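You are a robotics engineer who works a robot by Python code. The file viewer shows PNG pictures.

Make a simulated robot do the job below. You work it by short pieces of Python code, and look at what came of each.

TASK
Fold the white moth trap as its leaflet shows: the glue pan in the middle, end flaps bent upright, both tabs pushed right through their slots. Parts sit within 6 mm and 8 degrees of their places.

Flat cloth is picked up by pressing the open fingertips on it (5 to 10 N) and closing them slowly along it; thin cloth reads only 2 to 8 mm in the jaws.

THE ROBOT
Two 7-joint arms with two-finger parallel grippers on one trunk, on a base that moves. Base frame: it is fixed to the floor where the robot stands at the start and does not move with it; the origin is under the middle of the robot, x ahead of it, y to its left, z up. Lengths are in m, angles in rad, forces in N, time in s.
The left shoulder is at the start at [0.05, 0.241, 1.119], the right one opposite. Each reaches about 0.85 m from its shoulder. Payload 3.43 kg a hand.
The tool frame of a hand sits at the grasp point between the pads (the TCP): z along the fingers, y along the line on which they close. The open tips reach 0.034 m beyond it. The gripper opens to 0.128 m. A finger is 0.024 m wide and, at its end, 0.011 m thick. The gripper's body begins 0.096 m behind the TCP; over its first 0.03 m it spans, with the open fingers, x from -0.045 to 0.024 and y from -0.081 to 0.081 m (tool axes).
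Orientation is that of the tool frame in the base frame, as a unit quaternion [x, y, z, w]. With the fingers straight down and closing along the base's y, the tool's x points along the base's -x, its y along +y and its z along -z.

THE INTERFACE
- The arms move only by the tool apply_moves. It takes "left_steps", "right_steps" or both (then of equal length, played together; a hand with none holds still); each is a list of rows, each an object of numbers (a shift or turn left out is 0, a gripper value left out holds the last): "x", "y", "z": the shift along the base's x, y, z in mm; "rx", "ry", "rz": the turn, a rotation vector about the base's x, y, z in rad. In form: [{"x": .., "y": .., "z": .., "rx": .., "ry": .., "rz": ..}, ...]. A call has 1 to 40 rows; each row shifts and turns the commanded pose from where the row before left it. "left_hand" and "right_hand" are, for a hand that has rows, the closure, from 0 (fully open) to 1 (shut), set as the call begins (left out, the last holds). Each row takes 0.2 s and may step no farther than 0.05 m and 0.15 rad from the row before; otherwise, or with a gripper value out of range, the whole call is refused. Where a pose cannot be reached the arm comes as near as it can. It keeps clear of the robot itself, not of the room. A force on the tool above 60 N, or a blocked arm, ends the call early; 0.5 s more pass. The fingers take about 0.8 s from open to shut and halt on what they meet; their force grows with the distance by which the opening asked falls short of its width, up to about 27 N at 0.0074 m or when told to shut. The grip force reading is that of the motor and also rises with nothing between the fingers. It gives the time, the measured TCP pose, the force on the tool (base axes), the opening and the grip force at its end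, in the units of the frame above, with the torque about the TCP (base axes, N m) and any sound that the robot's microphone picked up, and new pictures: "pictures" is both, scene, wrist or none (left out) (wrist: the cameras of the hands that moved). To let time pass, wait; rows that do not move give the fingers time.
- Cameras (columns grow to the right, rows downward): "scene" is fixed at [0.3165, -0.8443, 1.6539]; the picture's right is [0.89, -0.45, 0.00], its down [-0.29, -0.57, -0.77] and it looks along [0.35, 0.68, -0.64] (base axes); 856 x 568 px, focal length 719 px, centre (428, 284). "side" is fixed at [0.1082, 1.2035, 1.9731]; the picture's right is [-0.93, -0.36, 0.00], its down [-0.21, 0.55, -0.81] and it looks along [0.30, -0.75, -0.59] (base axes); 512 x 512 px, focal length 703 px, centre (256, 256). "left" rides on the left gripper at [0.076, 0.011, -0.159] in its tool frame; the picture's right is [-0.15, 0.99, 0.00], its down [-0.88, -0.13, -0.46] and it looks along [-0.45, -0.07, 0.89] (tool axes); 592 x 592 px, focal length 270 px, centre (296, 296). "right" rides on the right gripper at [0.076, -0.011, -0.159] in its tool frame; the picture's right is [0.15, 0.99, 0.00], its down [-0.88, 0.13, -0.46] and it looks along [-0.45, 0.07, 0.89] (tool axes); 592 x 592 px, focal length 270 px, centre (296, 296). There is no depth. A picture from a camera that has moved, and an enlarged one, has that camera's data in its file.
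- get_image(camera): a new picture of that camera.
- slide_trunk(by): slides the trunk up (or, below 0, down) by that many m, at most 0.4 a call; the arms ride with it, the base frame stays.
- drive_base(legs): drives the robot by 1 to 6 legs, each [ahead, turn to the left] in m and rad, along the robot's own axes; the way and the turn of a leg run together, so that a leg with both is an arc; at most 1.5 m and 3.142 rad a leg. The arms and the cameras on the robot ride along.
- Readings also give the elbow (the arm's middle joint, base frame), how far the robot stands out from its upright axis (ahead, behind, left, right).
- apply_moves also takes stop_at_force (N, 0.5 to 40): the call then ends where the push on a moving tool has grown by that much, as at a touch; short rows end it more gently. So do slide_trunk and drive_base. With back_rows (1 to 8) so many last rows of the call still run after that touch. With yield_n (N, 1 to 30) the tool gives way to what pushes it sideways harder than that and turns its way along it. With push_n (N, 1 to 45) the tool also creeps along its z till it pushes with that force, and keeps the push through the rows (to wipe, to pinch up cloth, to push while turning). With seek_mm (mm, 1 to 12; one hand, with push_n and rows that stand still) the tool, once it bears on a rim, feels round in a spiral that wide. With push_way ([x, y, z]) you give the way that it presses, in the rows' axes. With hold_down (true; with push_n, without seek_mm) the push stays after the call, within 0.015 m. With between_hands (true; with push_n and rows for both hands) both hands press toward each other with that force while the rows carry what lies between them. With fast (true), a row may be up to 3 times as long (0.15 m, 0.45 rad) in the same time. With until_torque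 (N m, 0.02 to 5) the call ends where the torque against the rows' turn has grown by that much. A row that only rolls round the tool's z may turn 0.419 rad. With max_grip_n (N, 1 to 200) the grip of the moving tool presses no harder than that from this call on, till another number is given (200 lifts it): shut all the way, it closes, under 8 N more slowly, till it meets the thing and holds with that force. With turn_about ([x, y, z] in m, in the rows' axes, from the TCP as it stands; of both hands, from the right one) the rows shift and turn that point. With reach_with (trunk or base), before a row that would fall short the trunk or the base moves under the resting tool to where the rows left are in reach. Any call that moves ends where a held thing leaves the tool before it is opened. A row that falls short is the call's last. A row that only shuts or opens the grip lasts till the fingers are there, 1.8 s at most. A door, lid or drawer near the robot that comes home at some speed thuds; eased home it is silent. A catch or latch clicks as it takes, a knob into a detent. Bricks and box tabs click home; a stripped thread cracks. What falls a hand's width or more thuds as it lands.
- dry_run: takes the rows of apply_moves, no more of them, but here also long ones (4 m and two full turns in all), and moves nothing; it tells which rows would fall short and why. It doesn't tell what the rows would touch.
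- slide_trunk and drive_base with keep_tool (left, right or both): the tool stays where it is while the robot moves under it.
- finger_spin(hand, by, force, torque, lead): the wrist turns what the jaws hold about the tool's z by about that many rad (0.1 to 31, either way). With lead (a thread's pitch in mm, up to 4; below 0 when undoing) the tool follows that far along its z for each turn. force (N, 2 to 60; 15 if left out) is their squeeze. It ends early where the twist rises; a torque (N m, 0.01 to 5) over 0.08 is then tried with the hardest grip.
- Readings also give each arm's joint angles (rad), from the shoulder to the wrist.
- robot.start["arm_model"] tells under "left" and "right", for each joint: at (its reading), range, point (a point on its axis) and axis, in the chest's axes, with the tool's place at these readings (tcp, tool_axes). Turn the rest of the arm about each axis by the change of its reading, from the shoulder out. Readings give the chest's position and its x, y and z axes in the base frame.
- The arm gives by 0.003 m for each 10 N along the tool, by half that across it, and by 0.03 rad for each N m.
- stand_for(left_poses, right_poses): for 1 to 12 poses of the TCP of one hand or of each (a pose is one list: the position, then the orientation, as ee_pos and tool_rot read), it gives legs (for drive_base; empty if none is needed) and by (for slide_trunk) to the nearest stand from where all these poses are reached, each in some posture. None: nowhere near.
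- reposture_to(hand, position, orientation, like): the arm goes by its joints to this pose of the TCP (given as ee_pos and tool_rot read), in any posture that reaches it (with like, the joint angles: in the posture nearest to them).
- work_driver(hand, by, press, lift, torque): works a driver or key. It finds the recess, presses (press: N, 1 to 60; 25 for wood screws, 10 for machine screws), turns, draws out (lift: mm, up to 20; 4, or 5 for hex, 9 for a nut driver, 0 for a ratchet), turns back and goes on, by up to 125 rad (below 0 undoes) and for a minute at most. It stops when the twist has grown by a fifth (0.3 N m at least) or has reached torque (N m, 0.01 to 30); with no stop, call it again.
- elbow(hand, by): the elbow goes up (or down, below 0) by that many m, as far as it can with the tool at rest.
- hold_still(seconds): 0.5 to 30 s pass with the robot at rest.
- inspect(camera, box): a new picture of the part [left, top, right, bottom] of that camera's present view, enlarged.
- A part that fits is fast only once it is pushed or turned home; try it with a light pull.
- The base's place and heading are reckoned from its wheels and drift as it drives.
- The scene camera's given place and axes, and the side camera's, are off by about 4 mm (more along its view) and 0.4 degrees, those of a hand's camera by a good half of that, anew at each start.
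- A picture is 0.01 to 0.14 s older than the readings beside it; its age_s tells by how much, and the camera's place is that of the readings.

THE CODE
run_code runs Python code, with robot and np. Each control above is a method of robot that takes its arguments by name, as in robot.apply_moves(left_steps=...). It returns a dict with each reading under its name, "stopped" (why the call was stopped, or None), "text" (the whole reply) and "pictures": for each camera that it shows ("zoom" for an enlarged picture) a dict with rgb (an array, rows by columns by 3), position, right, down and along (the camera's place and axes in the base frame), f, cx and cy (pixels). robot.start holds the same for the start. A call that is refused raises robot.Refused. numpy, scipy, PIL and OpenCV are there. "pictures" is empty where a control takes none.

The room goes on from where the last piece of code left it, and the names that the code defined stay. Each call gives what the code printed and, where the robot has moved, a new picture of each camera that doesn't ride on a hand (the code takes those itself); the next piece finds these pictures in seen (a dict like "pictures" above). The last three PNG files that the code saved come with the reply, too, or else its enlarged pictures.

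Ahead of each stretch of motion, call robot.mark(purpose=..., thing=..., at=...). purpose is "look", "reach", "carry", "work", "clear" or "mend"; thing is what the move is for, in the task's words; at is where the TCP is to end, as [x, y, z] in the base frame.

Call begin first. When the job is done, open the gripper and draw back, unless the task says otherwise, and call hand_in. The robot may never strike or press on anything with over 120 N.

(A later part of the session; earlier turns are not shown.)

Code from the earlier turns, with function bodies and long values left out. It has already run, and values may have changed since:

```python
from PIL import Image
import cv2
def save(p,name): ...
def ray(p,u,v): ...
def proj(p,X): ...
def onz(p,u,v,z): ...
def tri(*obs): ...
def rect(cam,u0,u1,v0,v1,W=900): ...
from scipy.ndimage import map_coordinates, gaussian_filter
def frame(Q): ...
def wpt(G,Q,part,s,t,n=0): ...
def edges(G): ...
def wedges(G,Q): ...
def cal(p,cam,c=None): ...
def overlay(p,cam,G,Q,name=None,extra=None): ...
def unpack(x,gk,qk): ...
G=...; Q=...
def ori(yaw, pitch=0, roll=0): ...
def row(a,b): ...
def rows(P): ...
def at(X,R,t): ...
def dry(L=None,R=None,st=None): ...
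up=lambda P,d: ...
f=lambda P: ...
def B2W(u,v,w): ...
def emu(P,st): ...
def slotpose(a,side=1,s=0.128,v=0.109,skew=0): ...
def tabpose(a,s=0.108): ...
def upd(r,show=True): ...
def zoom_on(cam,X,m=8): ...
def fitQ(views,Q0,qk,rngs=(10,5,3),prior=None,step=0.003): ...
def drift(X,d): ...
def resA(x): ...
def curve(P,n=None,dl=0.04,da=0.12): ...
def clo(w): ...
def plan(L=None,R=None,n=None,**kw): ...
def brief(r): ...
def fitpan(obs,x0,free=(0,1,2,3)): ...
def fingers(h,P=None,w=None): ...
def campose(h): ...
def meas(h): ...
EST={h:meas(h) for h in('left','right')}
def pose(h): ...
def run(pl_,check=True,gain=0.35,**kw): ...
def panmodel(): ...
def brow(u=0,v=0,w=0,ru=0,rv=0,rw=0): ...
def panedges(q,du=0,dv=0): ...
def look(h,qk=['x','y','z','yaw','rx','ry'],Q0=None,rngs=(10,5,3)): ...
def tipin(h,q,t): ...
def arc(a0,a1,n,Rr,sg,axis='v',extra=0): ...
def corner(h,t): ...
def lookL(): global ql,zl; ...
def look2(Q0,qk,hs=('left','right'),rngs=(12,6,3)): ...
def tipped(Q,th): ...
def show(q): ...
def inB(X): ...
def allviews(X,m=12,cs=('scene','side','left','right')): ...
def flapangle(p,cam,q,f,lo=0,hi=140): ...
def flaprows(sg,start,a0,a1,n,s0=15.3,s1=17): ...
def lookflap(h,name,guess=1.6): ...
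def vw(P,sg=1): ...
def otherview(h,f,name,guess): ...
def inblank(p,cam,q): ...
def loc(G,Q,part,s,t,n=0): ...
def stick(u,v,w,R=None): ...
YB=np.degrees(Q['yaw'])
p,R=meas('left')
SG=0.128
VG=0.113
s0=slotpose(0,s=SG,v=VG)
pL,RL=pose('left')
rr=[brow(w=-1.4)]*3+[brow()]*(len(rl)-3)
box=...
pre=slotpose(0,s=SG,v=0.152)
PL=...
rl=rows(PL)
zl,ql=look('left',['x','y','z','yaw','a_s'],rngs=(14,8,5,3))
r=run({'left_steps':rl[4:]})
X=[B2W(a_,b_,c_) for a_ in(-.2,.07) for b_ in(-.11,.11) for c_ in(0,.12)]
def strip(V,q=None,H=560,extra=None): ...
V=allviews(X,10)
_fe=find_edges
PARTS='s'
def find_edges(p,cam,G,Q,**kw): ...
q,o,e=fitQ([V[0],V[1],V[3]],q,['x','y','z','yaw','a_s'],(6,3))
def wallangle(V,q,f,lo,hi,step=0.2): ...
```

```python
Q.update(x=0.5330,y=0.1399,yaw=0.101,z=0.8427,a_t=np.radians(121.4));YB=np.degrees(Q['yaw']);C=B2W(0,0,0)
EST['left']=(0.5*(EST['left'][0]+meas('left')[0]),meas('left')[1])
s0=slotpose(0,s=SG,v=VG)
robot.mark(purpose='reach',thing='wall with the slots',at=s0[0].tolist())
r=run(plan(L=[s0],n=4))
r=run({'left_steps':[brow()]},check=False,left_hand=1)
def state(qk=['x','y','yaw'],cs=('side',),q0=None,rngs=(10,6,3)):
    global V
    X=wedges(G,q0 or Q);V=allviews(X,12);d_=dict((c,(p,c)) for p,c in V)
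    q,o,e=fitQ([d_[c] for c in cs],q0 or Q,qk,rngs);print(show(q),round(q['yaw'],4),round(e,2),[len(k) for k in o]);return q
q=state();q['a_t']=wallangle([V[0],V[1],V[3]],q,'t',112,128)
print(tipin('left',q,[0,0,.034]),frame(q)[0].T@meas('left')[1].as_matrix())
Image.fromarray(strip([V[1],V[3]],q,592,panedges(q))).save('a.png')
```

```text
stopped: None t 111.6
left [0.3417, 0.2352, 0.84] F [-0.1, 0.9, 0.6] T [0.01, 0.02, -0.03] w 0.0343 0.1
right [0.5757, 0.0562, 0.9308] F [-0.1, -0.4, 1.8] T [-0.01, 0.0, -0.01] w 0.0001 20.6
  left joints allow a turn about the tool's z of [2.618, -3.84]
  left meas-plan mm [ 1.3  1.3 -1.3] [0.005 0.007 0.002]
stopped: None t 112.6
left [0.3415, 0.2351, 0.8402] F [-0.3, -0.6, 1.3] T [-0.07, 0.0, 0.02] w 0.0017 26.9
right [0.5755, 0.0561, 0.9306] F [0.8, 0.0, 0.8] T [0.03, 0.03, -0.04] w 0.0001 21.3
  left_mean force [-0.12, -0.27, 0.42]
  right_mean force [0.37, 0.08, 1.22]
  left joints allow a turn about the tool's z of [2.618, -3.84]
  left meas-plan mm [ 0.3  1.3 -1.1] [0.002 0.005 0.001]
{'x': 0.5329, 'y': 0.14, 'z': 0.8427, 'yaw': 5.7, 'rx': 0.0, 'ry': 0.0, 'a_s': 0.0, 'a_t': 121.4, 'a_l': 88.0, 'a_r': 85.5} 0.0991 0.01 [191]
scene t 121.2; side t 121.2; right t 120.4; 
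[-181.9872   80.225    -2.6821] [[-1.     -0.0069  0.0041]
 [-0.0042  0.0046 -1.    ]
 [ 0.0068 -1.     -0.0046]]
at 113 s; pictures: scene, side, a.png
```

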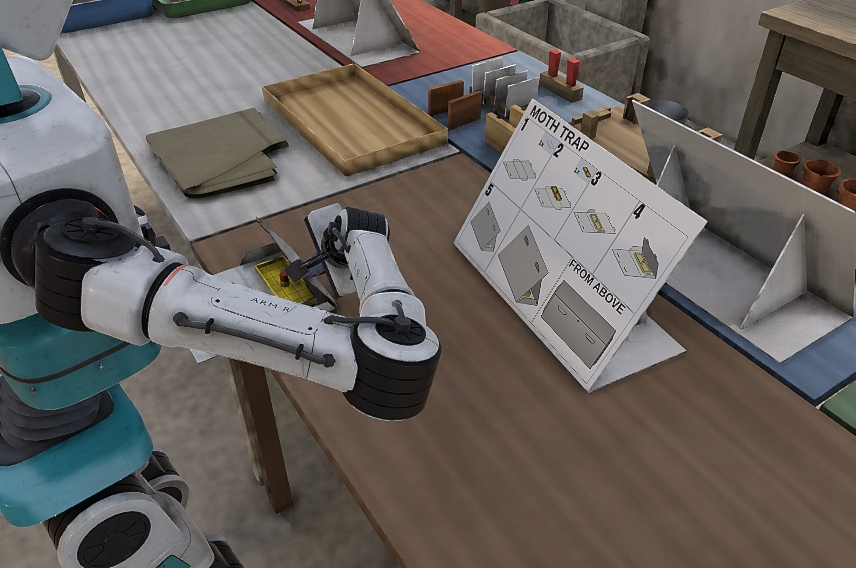

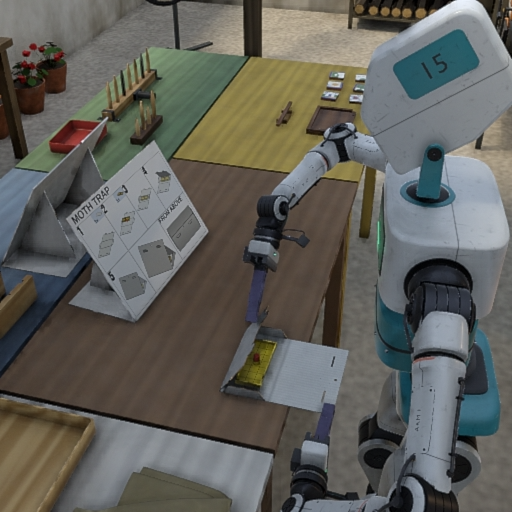

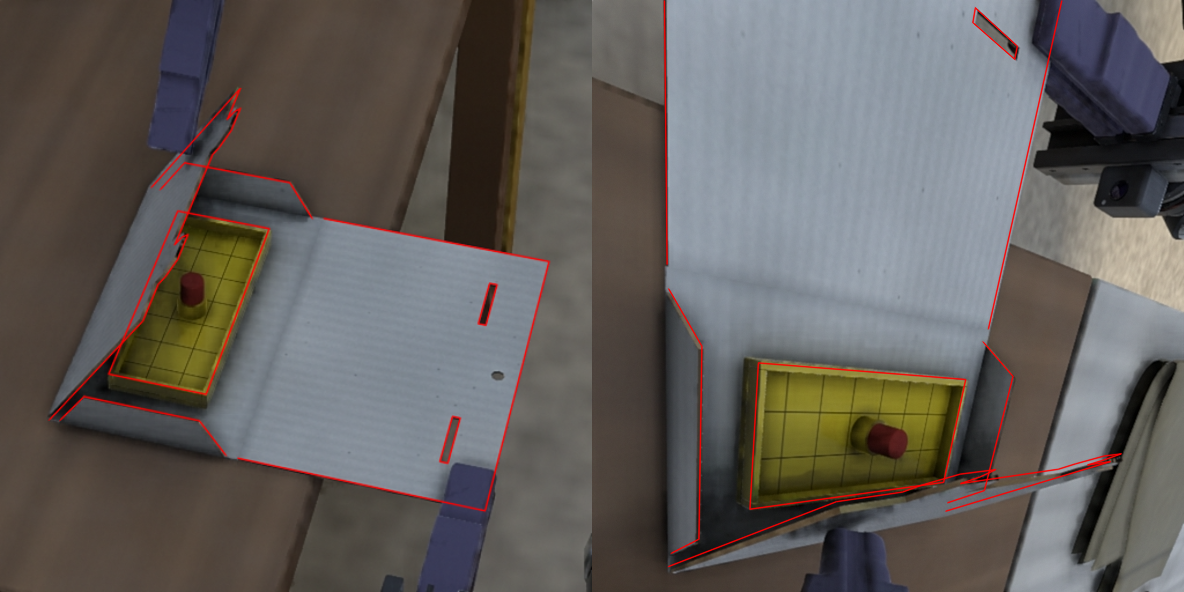

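```python
Q.update(x=q['x'],y=q['y'],yaw=0.0995);YB=np.degrees(Q['yaw']);C=B2W(0,0,0)
RG=127.0
def swing(A):
    A=np.radians(A);return [brow(u=RG*(np.cos(a)-np.cos(b)),w=RG*(np.sin(b)-np.sin(a)),rv=b-a) for a,b in zip(A[:-1],A[1:])]
robot.mark(purpose='work',thing='wall with the slots',at=slotpose(120,s=0.127,v=VG)[0].tolist())
r=run({'left_steps':swing([0,2,5.5,10,15,20,25,30,35,40,45,50,54,57])})
assert r['stopped'] is None and np.linalg.norm(r['left_wrist_force'])<12
q=state(['x','y','z','yaw','a_s'],('side','right'),dict(Q,a_s=np.radians(56)),(14,8,5,3))
Image.fromarray(strip([V[1],V[3]],q,592,panedges(q))).save('c.png')
assert abs(q['z']-Q['z'])<0.006 and abs(np.degrees(q['a_s'])-57)<4
rl=swing([57,60,64,69,74,79,84,89,94,98,101,103])
r=run({'left_steps':rl,'right_steps':[brow(-0.9,0,-0.6)]*4+[brow()]*(len(rl)-4)})
q=dict(Q,a_s=np.radians(102.5),a_t=np.radians(125));V=allviews(wedges(G,q),12)
Image.fromarray(strip(V[:2])).save('a.png');Image.fromarray(strip(V[2:],None,592)).save('b.png')
```

```text
stopped: None t 115.5
left [0.398, 0.2393, 0.9473] F [-0.4, 0.3, 0.7] T [0.04, -0.14, 0.01] w 0.0017 26.7
right [0.5756, 0.0561, 0.9306] F [0.4, -0.7, 0.7] T [-0.01, 0.02, -0.02] w 0.0001 21.4
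  left joints allow a turn about the tool's z of [4.189, -2.443]
  left meas-plan mm [ 0.  -1.1  0. ] [-0.001  0.    -0.005]
Traceback (most recent call last):
  File "code61", line 9, in <module>
    q=state(['x','y','z','yaw','a_s'],('side','right'),dict(Q,a_s=np.radians(56)),(14,8,5,3))
  File "code60", line 11, in state
    q,o,e=fitQ([d_[c] for c in cs],q0 or Q,qk,rngs);print(show(q),round(q['yaw'],4),round(e,2),[len(k) for k in o]);return q
          ~~~~^^^^^^^^^^^^^^^^^^^^^^^^^^^^^^^^^^^^^
  File "code14", line 13, in fitQ
    s=least_squares(res,[q[k] for k in qk],x_scale=0.001,loss='soft_l1');q.update(zip(qk,s.x))
  File "code14", line 12, in res
    return np.concatenate(r)
           ~~~~~~~~~~~~~~^^^
ValueError: need at least one array to concatenate
at 116 s; pictures: scene, side, 525_zoom.png, 527_zoom.png, 529_zoom.png
```

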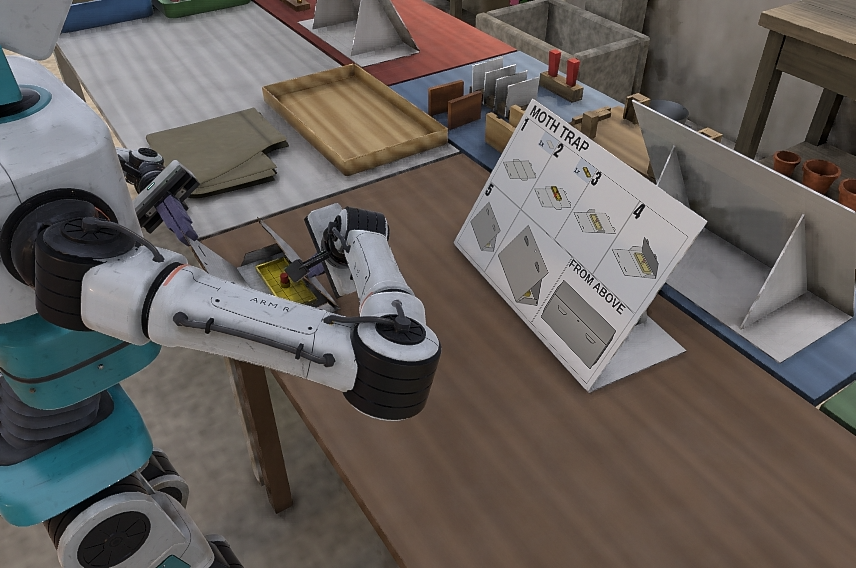

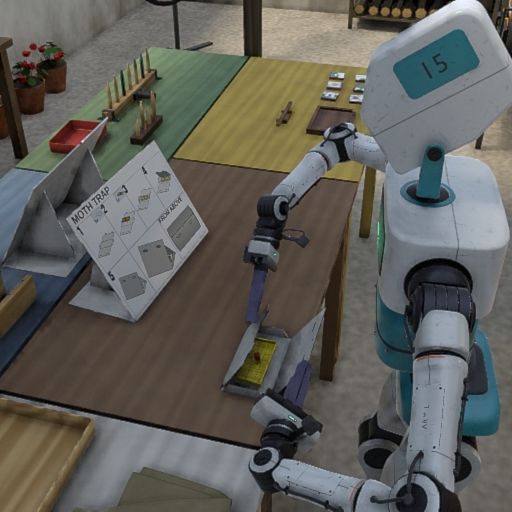

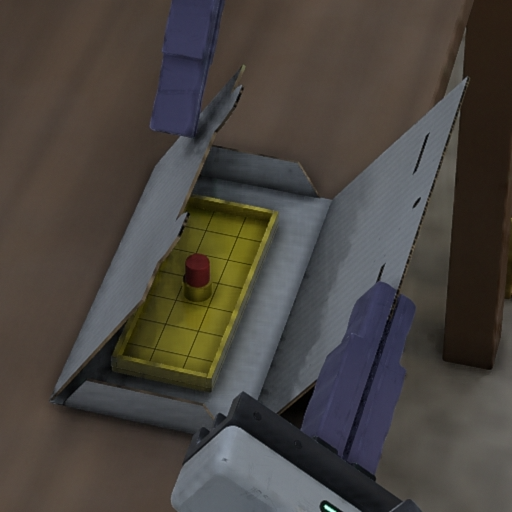

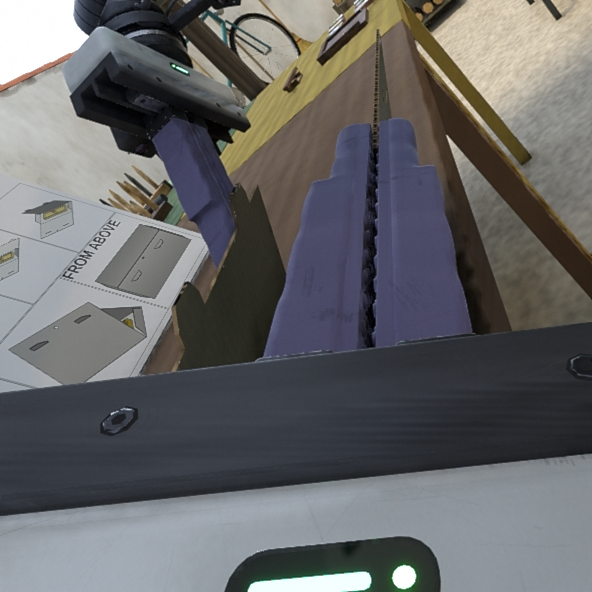

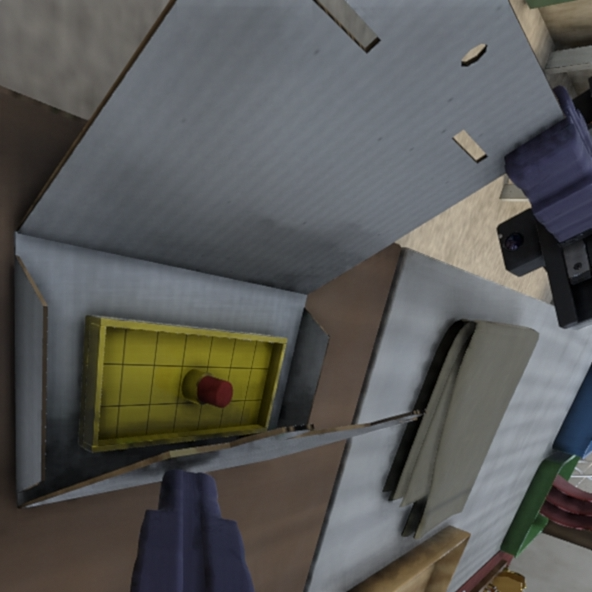

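```python
Image.fromarray(strip([V[1],V[3]],dict(Q,a_s=np.radians(57)),592,panedges(Q))).save('c.png')
rl=swing([57,60,64,69,74,79,84,89,94,98,101,103])
r=run({'left_steps':rl,'right_steps':[brow(-0.9,0,-0.6)]*4+[brow()]*(len(rl)-4)})
q=dict(Q,a_s=np.radians(102.5),a_t=np.radians(125));V=allviews(wedges(G,q),12)
Image.fromarray(np.vstack([strip(V[:2]),strip(V[:2],q)])).save('a.png');Image.fromarray(np.vstack([strip(V[2:],None,592),strip(V[2:],q,592)])).save('b.png')
```

```text
stopped: None t 118.2
left [0.4961, 0.2491, 0.9659] F [1.3, -0.8, 6.1] T [-0.01, -0.1, -0.08] w 0.0017 27.1
right [0.5721, 0.057, 0.9281] F [0.7, 0.1, 1.1] T [0.02, -0.05, 0.0] w 0.0001 21.2
  left joints allow a turn about the tool's z of [5.061, -1.571]
  right joints allow a turn about the tool's z of [5.061, -0.873]
  left meas-plan mm [ 0.9 -0.5  1.1] [-0.004  0.002 -0.007]
  right meas-plan mm [ 0.7 -0.2 -0.2] [-0.001 -0.     0.   ]
at 118 s; pictures: scene, side, c.png, a.png, b.png
```

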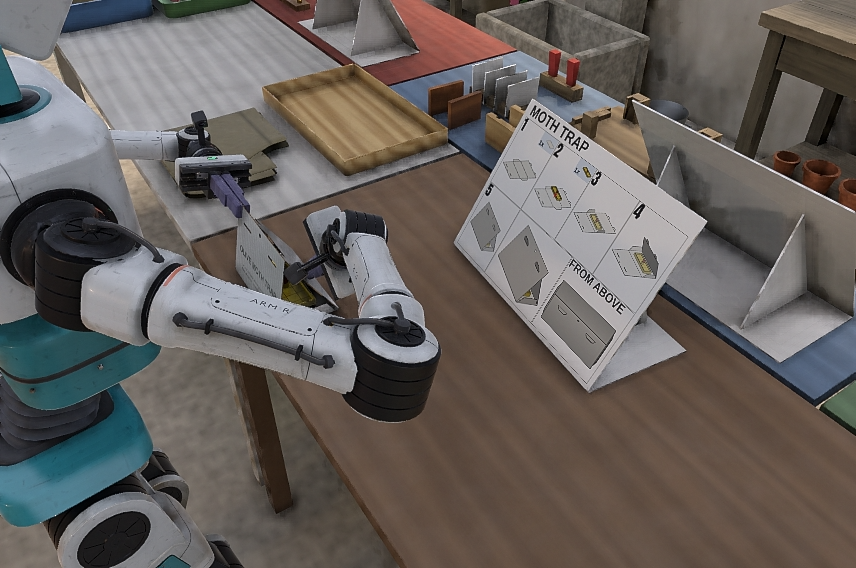

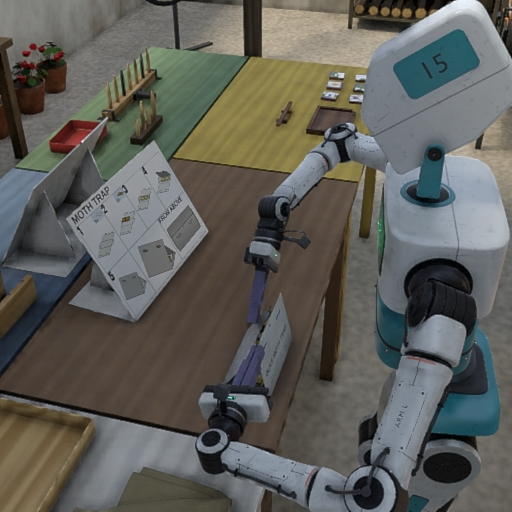

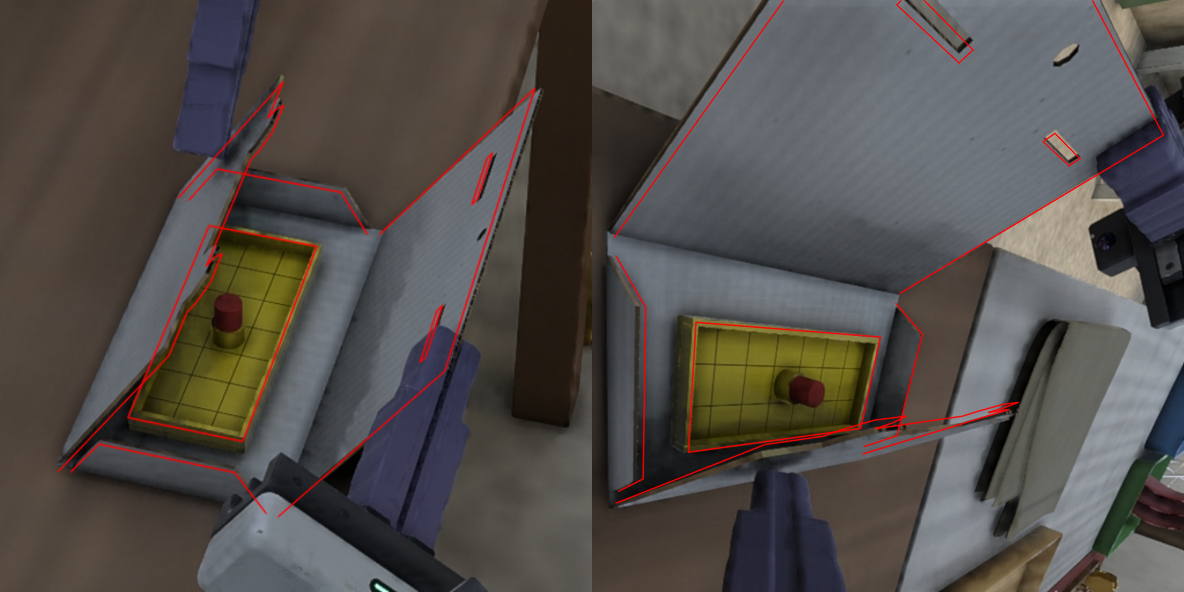

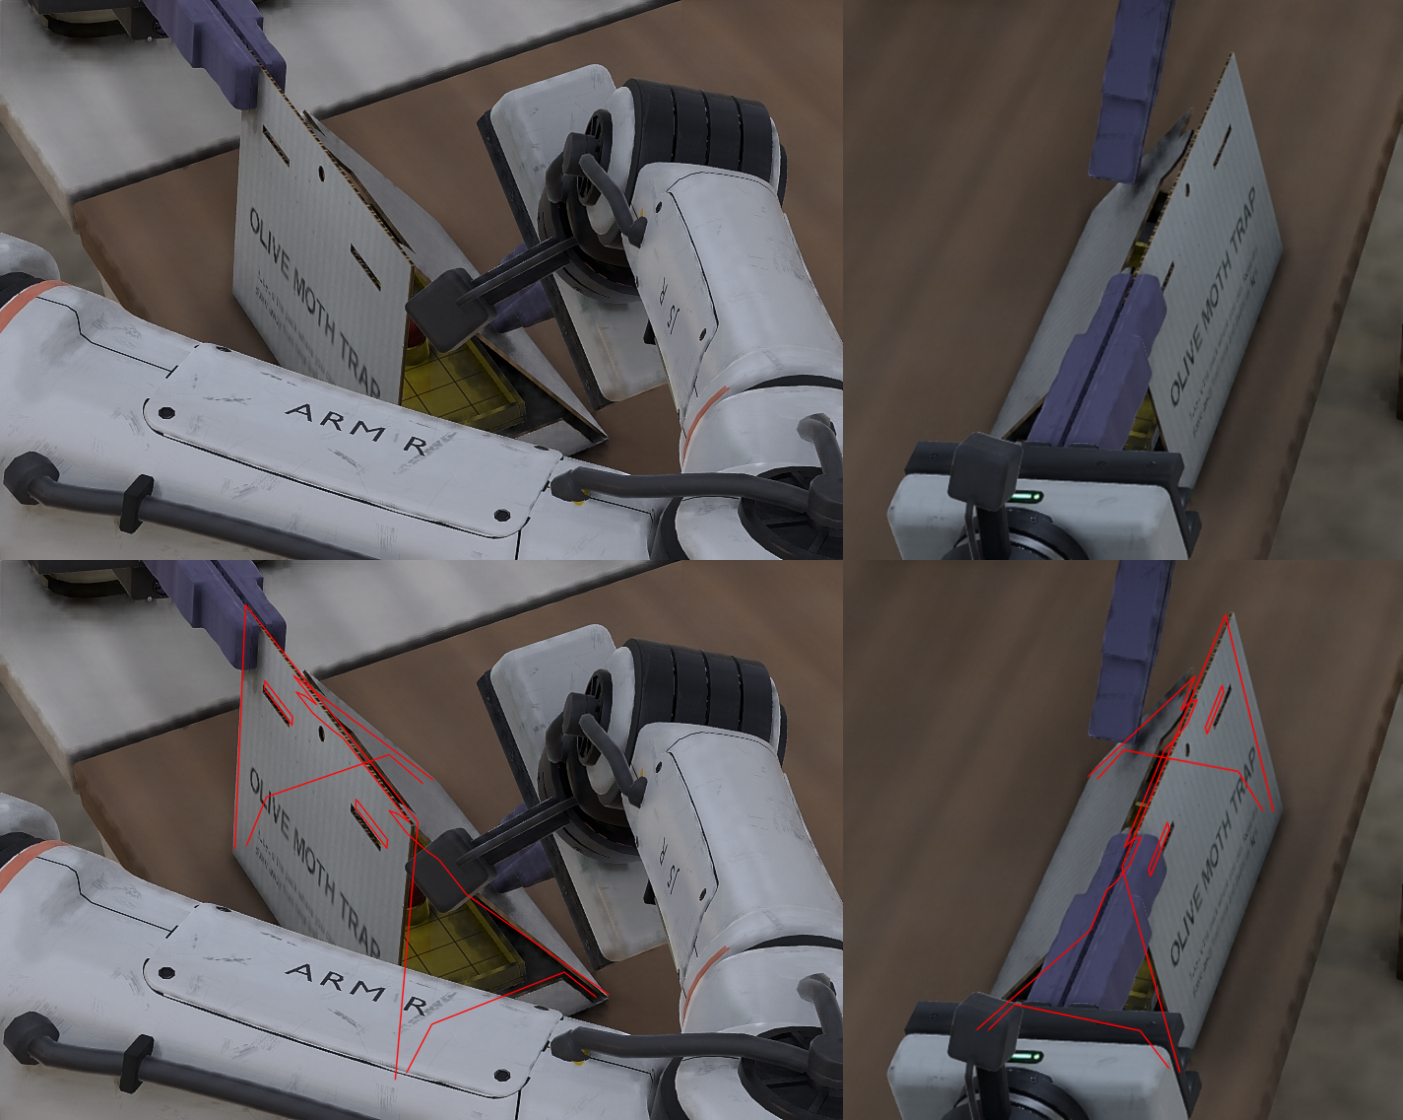

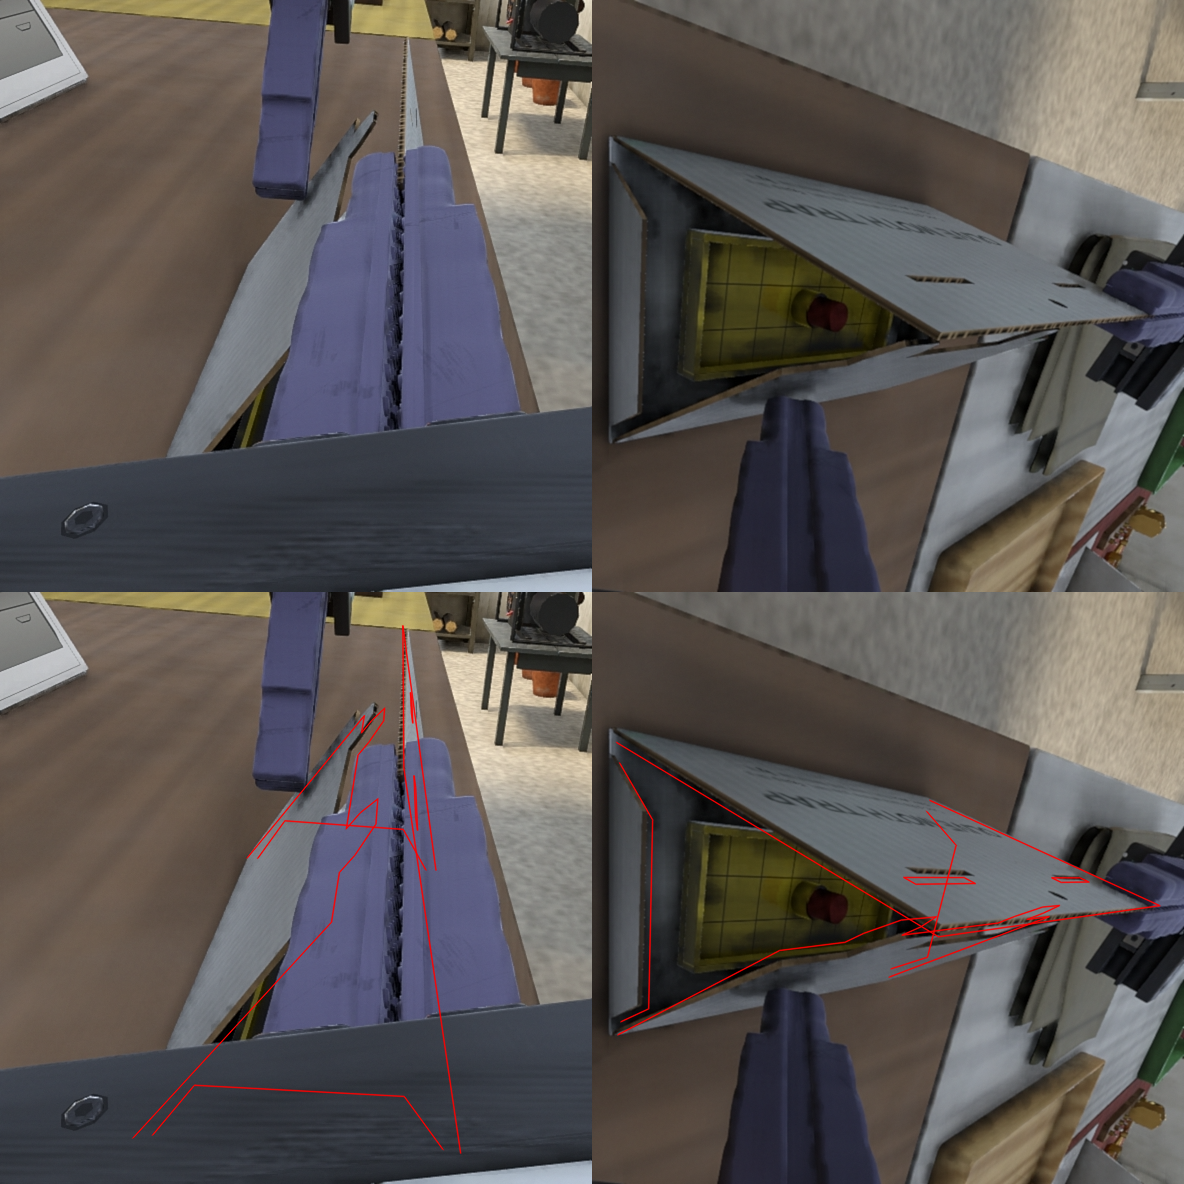

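```python
from scipy.optimize import minimize
def locv(q,part,S_):
    S_=np.array(S_,float);s,t,n=S_.T
    if part=='b':return S_
    a=q['a_'+part];c,si=np.cos(a),np.sin(a);n=n+0.001;h=s*c-n*si;w=s*si+n*c-0.001
    return {'s':np.c_[-G['B']/2-h,t,w],'t':np.c_[G['B']/2+h,t,w],'l':np.c_[t,0.1+h,w],'r':np.c_[t,-0.1-h,w]}[part]
def samples(step=0.002):
    out={k:([],[]) for k in'stlr'}
    for part,a,b in edges(G):
        a=np.array(a);b=np.array(b);L=np.linalg.norm(b-a);m=max(2,int(L/step))
        for n in(0,-0.002):
            for f in(np.arange(m)+0.5)/m:
                x=a+(b-a)*f
                if x[0]<0.004:continue
                out[part][0].append([*x,n]);out[part][1].append([*(x+(b-a)/L*0.0005),n])
    return {k:(np.array(v[0]),np.array(v[1])) for k,v in out.items()}
SM=samples()
def allpts(q,j=0): return np.concatenate([locv(q,k,SM[k][j]) for k in'stlr'])
def visible(q,o):
    P=allpts(q);vis=np.ones(len(P),bool)
    for part,L,Wd in(('s',G['Ls'],0.1),('t',G['Lt'],0.1)):
        O,A_,B_=locv(q,part,[[0,0,-.001],[1,0,-.001],[0,1,-.001]]);e1=A_-O;e2=B_-O;n=np.cross(e1,e2)
        D=o-P;t=((O-P)@n)/(D@n);H=P+D*t[:,None]-O
        vis&=~((t>0)&(t<1)&(H@e1>0)&(H@e1<L-1e-4)&(np.abs(H@e2)<Wd))
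    return vis
def fitall(V,q0,qk,sigmas=(4,2.5,1.5,0.9),verbose=True):
    q=dict(q0);sc_=np.array([0.001 if k in'xyz' else 0.008 for k in qk])
    for sg in sigmas:
        D=[]
        for p,cam in V:
            pb=inblank(p,cam,q);vis=visible(q,pb['position']);A_=proj(pb,allpts(q));T=proj(pb,allpts(q,1))-A_;T/=np.linalg.norm(T,axis=1)[:,None]+1e-9
            im=p['rgb'].astype(float);H,W=im.shape[:2];vis&=(A_[:,0]>6)&(A_[:,0]<W-6)&(A_[:,1]>6)&(A_[:,1]<H-6)
            purple=gaussian_filter(((im[...,2]>im[...,1]*1.28+2)).astype(float),2)>0.5
            vis[vis]&=~purple[A_[vis,1].astype(int),A_[vis,0].astype(int)]
            g=gaussian_filter(im,(0.7,0.7,0));gx=np.gradient(g,axis=1);gy=np.gradient(g,axis=0);J=[(gx*gx).sum(2),(gx*gy).sum(2),(gy*gy).sum(2)];nrm=(J[0]+J[2]+30)**0.75
            D.append((p,cam,vis,np.c_[-T[vis,1],T[vis,0]],[gaussian_filter(j/nrm,sg*0.8) for j in J]))
        def f(x):
            qq=dict(q);qq.update({k:q[k]+v for k,v in zip(qk,x*sc_)});P=allpts(qq);s=0
            for p,cam,vis,N,J in D:
                A_=proj(inblank(p,cam,qq),P[vis])-0.5;j=[map_coordinates(k,[A_[:,1],A_[:,0]],order=1) for k in J]
                s+=(j[0]*N[:,0]**2+2*j[1]*N[:,0]*N[:,1]+j[2]*N[:,1]**2).sum()
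            return -s
        s=minimize(f,np.zeros(len(qk)),method='L-BFGS-B',bounds=[(-4,4)]*len(qk),options=dict(eps=0.02,maxiter=60))
        q.update({k:q[k]+v for k,v in zip(qk,s.x*sc_)})
    if verbose:print([c for _,c in V],show(q),round(-s.fun),'tip on slot wall at',tipslot(q))
    return q
def tipslot(q):
    X=locv(q,'t',[[G['Lt']+G['tl'],0,-.001]])[0]-[-G['B']/2,0,-.001];return round(1000*np.linalg.norm(X),1),round(180-np.degrees(np.arctan2(X[2],X[0])),1)
def dots(p,cam,q,k=1.5):
    im=cv2.resize(p['rgb'],None,fx=k,fy=k,interpolation=cv2.INTER_CUBIC);pb=inblank(p,cam,q)
    for a in proj(pb,allpts(q)[visible(q,pb['position'])])*k-0.5:cv2.circle(im,tuple((a*16).astype(int)),10,(255,0,0),-1,cv2.LINE_AA,4)
    return im
QK=['x','y','z','yaw','rx','ry','a_s','a_t']
q0=dict(Q,x=Q['x']-0.001,y=Q['y']-0.002,yaw=0.092,a_s=np.radians(103),a_t=np.radians(122.5))
qa=fitall(V[3:4],q0,QK);qb=fitall(V[0:2],q0,['x','y','z','yaw','a_s','a_t']);qc=fitall([V[0],V[1],V[3]],qb,QK)
Image.fromarray(dots(*V[3],qa,2)).save('a.png');Image.fromarray(np.hstack([dots(*V[0],qb,1)[:512,150:700],dots(*V[1],qb,1)])).save('b.png')
```

```text
['right'] {'x': 0.5321, 'y': 0.1366, 'z': 0.8428, 'yaw': 4.8, 'rx': -0.4, 'ry': -0.3, 'a_s': 103.5, 'a_t': 122.2, 'a_l': 88.0, 'a_r': 85.5} 3568 tip on slot wall at (np.float64(114.9), np.float64(111.9))
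['scene', 'side'] {'x': 0.5312, 'y': 0.137, 'z': 0.8433, 'yaw': 4.9, 'rx': 0.0, 'ry': 0.0, 'a_s': 103.1, 'a_t': 122.5, 'a_l': 88.0, 'a_r': 85.5} 6020 tip on slot wall at (np.float64(114.2), np.float64(111.7))
['scene', 'side', 'right'] {'x': 0.5314, 'y': 0.1366, 'z': 0.8428, 'yaw': 5.0, 'rx': -0.3, 'ry': -0.5, 'a_s': 103.8, 'a_t': 122.0, 'a_l': 88.0, 'a_r': 85.5} 8321 tip on slot wall at (np.float64(115.2), np.float64(112.1))
at 118 s; pictures: a.png, b.png
```

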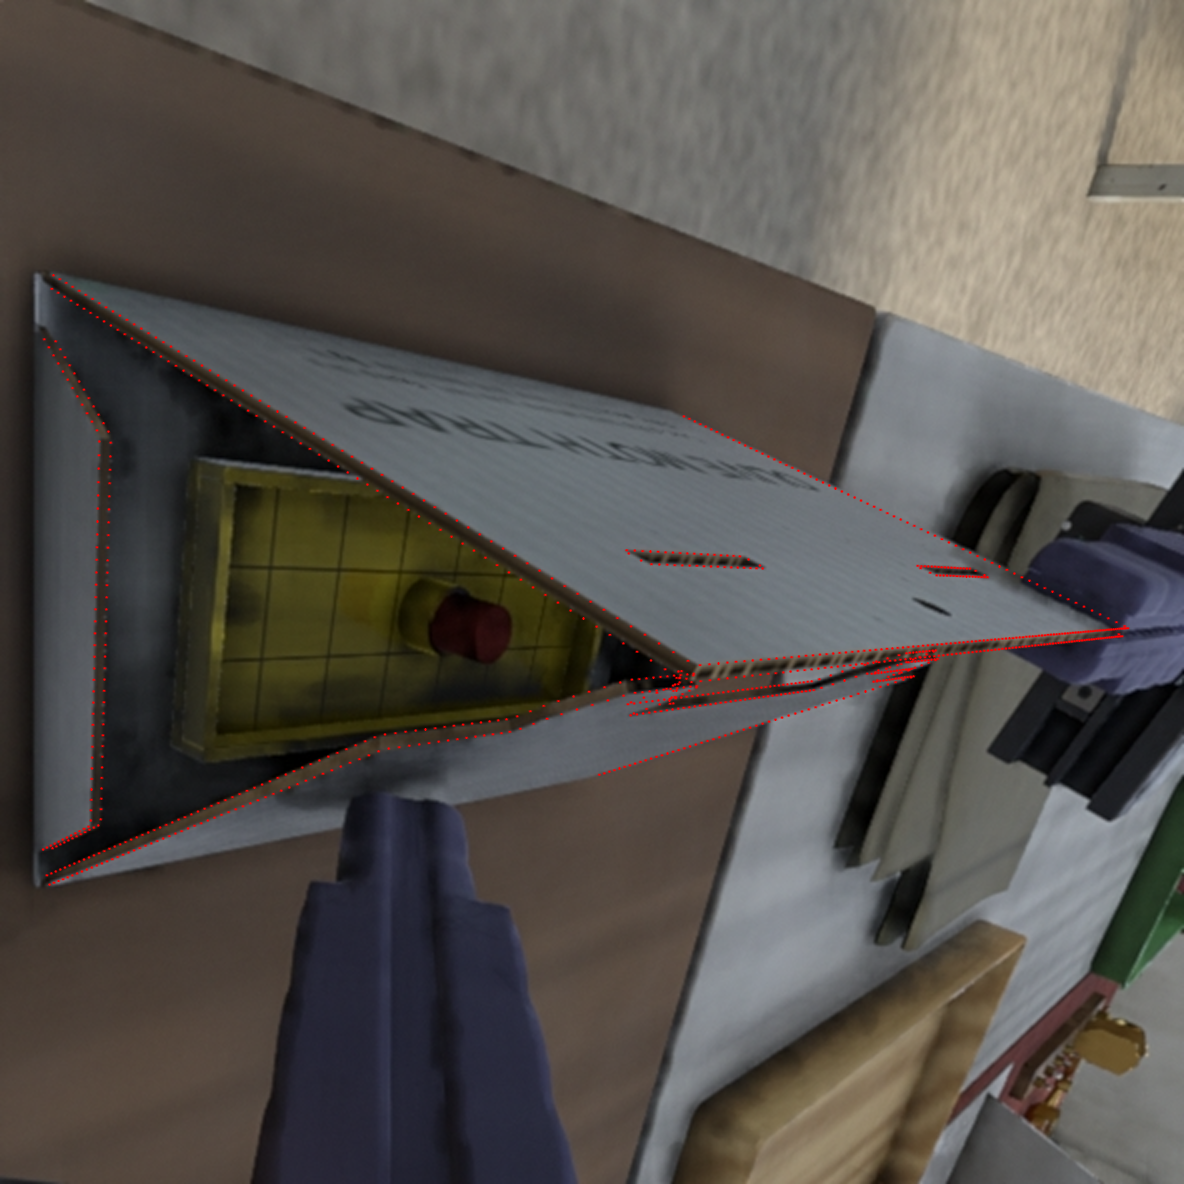

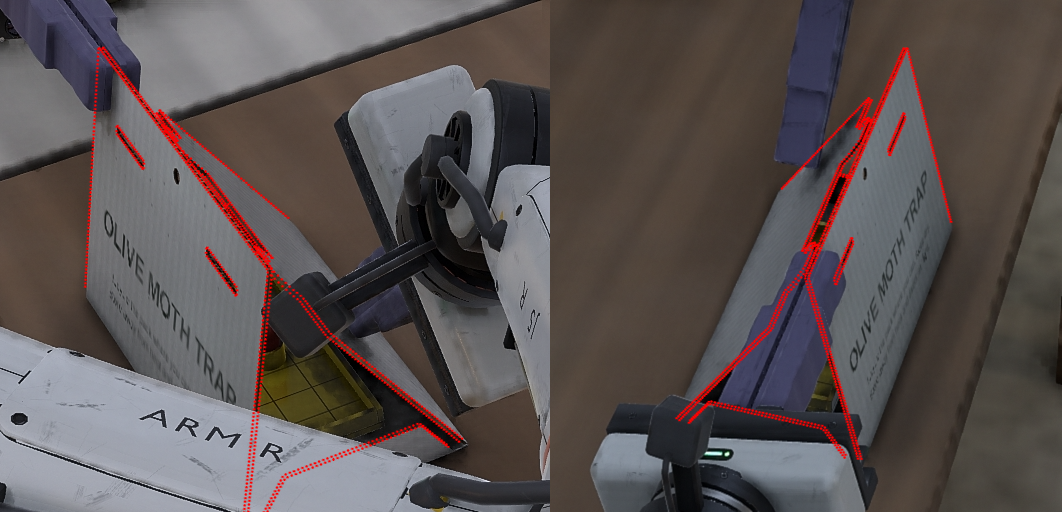

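```python
Q.update(x=0.5315,y=0.1368,yaw=np.radians(4.9));YB=4.9;C=B2W(0,0,0)
r=run({'left_steps':swing([103,104,105.5,106.7,107.3]),'right_steps':[brow(-0.9,0,-1.05)]*3+[brow()]},check=False)
def state2(q0):
    global V,qa,qb
    V=allviews(wedges(G,q0),12)
    qa=fitall(V[3:4],q0,QK);qb=fitall(V[0:2],q0,['x','y','z','yaw','a_s','a_t'])
def closeups(q):
    X=[wpt(G,q,'s',s,t,n) for s in(.095,.135) for t in(-.085,.085) for n in(-.015,.015)]
    Xr=[wpt(G,q,'s',s,t,n) for s in(.095,.135) for t in(-.1,-.03) for n in(-.02,.02)]
    W_=[(zoom_on('scene',X,3),'scene'),(zoom_on('side',X,3),'side'),(zoom_on('left',Xr,5),'left'),(zoom_on('right',X,8),'right')]
    Image.fromarray(strip(W_[:2])).save('a.png');Image.fromarray(strip(W_[2:],None,592)).save('b.png');return W_
state2(dict(Q,a_s=np.radians(107.5),a_t=np.radians(125)));closeups(qb);Image.fromarray(dots(*V[3],qa,1.6)).save('c.png')
```

```text
stopped: None t 119.2
left [0.5039, 0.2502, 0.9645] F [0.7, 1.8, 2.8] T [0.01, -0.02, -0.06] w 0.0017 27.0
right [0.5689, 0.0562, 0.9255] F [-0.1, 0.7, 1.8] T [0.04, 0.04, -0.03] w 0.0001 21.5
  left joints allow a turn about the tool's z of [5.061, -1.396]
  right joints allow a turn about the tool's z of [5.061, -0.873]
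  left meas-plan mm [-0.8 -0.4  1.7] [ 0.003  0.001 -0.003]
  right meas-plan mm [-0.1 -0.8  0.4] [-0. -0.  0.]
['right'] {'x': 0.5307, 'y': 0.1363, 'z': 0.8429, 'yaw': 4.9, 'rx': -0.2, 'ry': 0.1, 'a_s': 107.6, 'a_t': 125.6, 'a_l': 88.0, 'a_r': 85.5} 2811 tip on slot wall at (np.float64(108.8), np.float64(109.7))
['scene', 'side'] {'x': 0.5302, 'y': 0.1373, 'z': 0.8427, 'yaw': 5.0, 'rx': 0.0, 'ry': 0.0, 'a_s': 107.5, 'a_t': 125.6, 'a_l': 88.0, 'a_r': 85.5} 4594 tip on slot wall at (np.float64(108.7), np.float64(109.7))
at 119 s; pictures: scene, side, a.png, b.png, c.png
```

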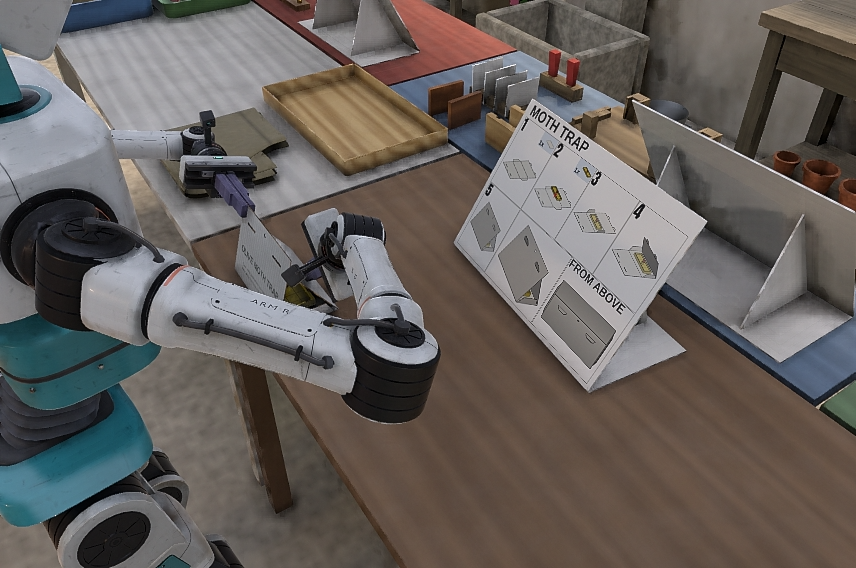

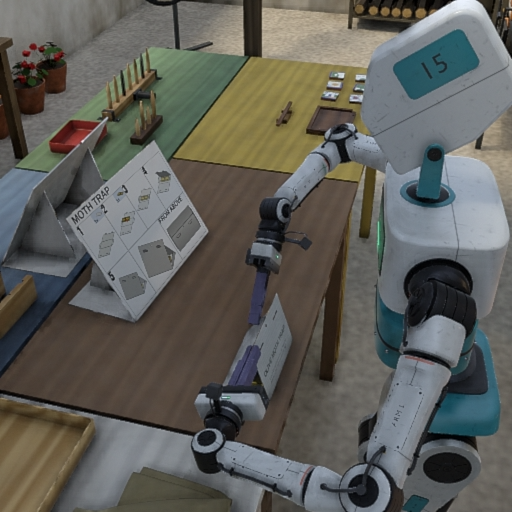

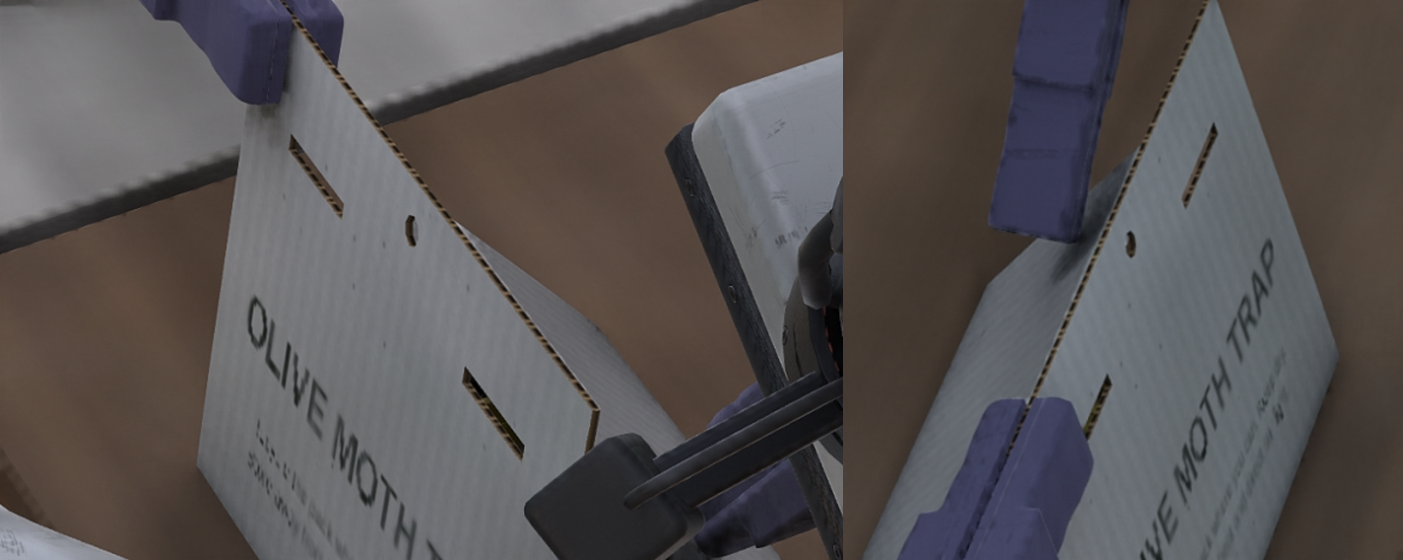

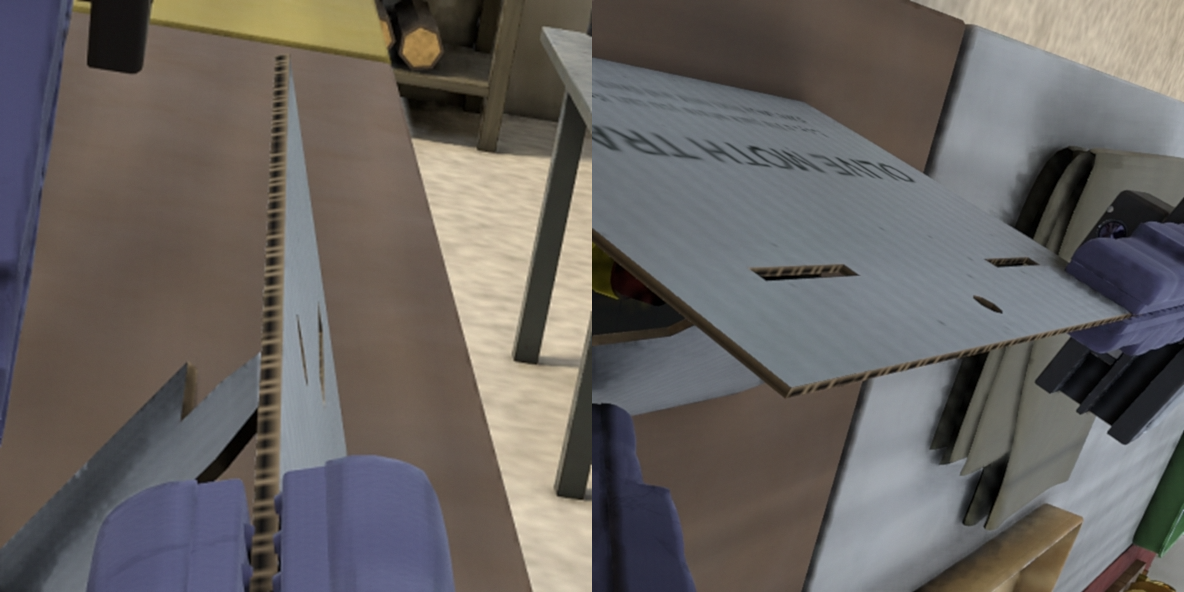

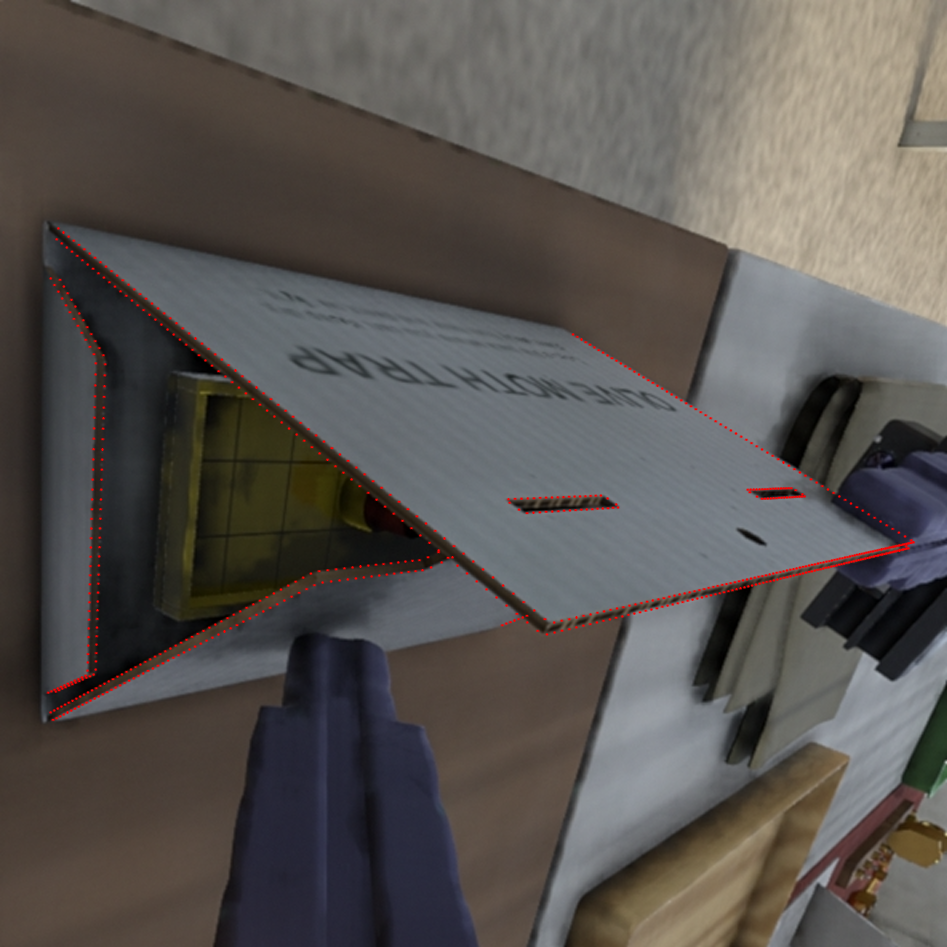

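```python
r=run({'left_steps':swing([107.3,108.3,109.3,110.1,110.8,111.5])+[brow()]*2,'right_steps':[brow()]*3+[brow(0.3,0,0.25)]*2+[brow()]*2},check=False)
state2(dict(qb,a_s=np.radians(111.5),a_t=np.radians(124.5)));closeups(qb);
```

```text
stopped: None t 120.7
left [0.5127, 0.2509, 0.9591] F [-0.3, 0.2, 1.8] T [-0.17, 0.01, 0.01] w 0.0017 27.2
right [0.5698, 0.0564, 0.9257] F [1.2, -0.9, 1.1] T [-0.01, 0.02, 0.03] w 0.0001 21.0
  left_mean force [-0.35, 0.06, 1.54]
  right_mean force [0.75, -0.49, 0.8]
  left joints allow a turn about the tool's z of [5.061, -1.396]
  right joints allow a turn about the tool's z of [5.061, -0.873]
  left meas-plan mm [ 0.1 -0.5 -0.4] [ 0.     0.003 -0.003]
  right meas-plan mm [1.  0.4 0.1] [-0. -0.  0.]
['right'] {'x': 0.5325, 'y': 0.1379, 'z': 0.8429, 'yaw': 5.0, 'rx': -0.1, 'ry': 0.1, 'a_s': 111.9, 'a_t': 124.3, 'a_l': 88.0, 'a_r': 85.5} 3062 tip on slot wall at (np.float64(111.1), np.float64(110.6))
['scene', 'side'] {'x': 0.5297, 'y': 0.1371, 'z': 0.8427, 'yaw': 5.0, 'rx': 0.0, 'ry': 0.0, 'a_s': 112.0, 'a_t': 124.1, 'a_l': 88.0, 'a_r': 85.5} 5306 tip on slot wall at (np.float64(111.4), np.float64(110.7))
at 121 s; pictures: scene, side, a.png, b.png
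```

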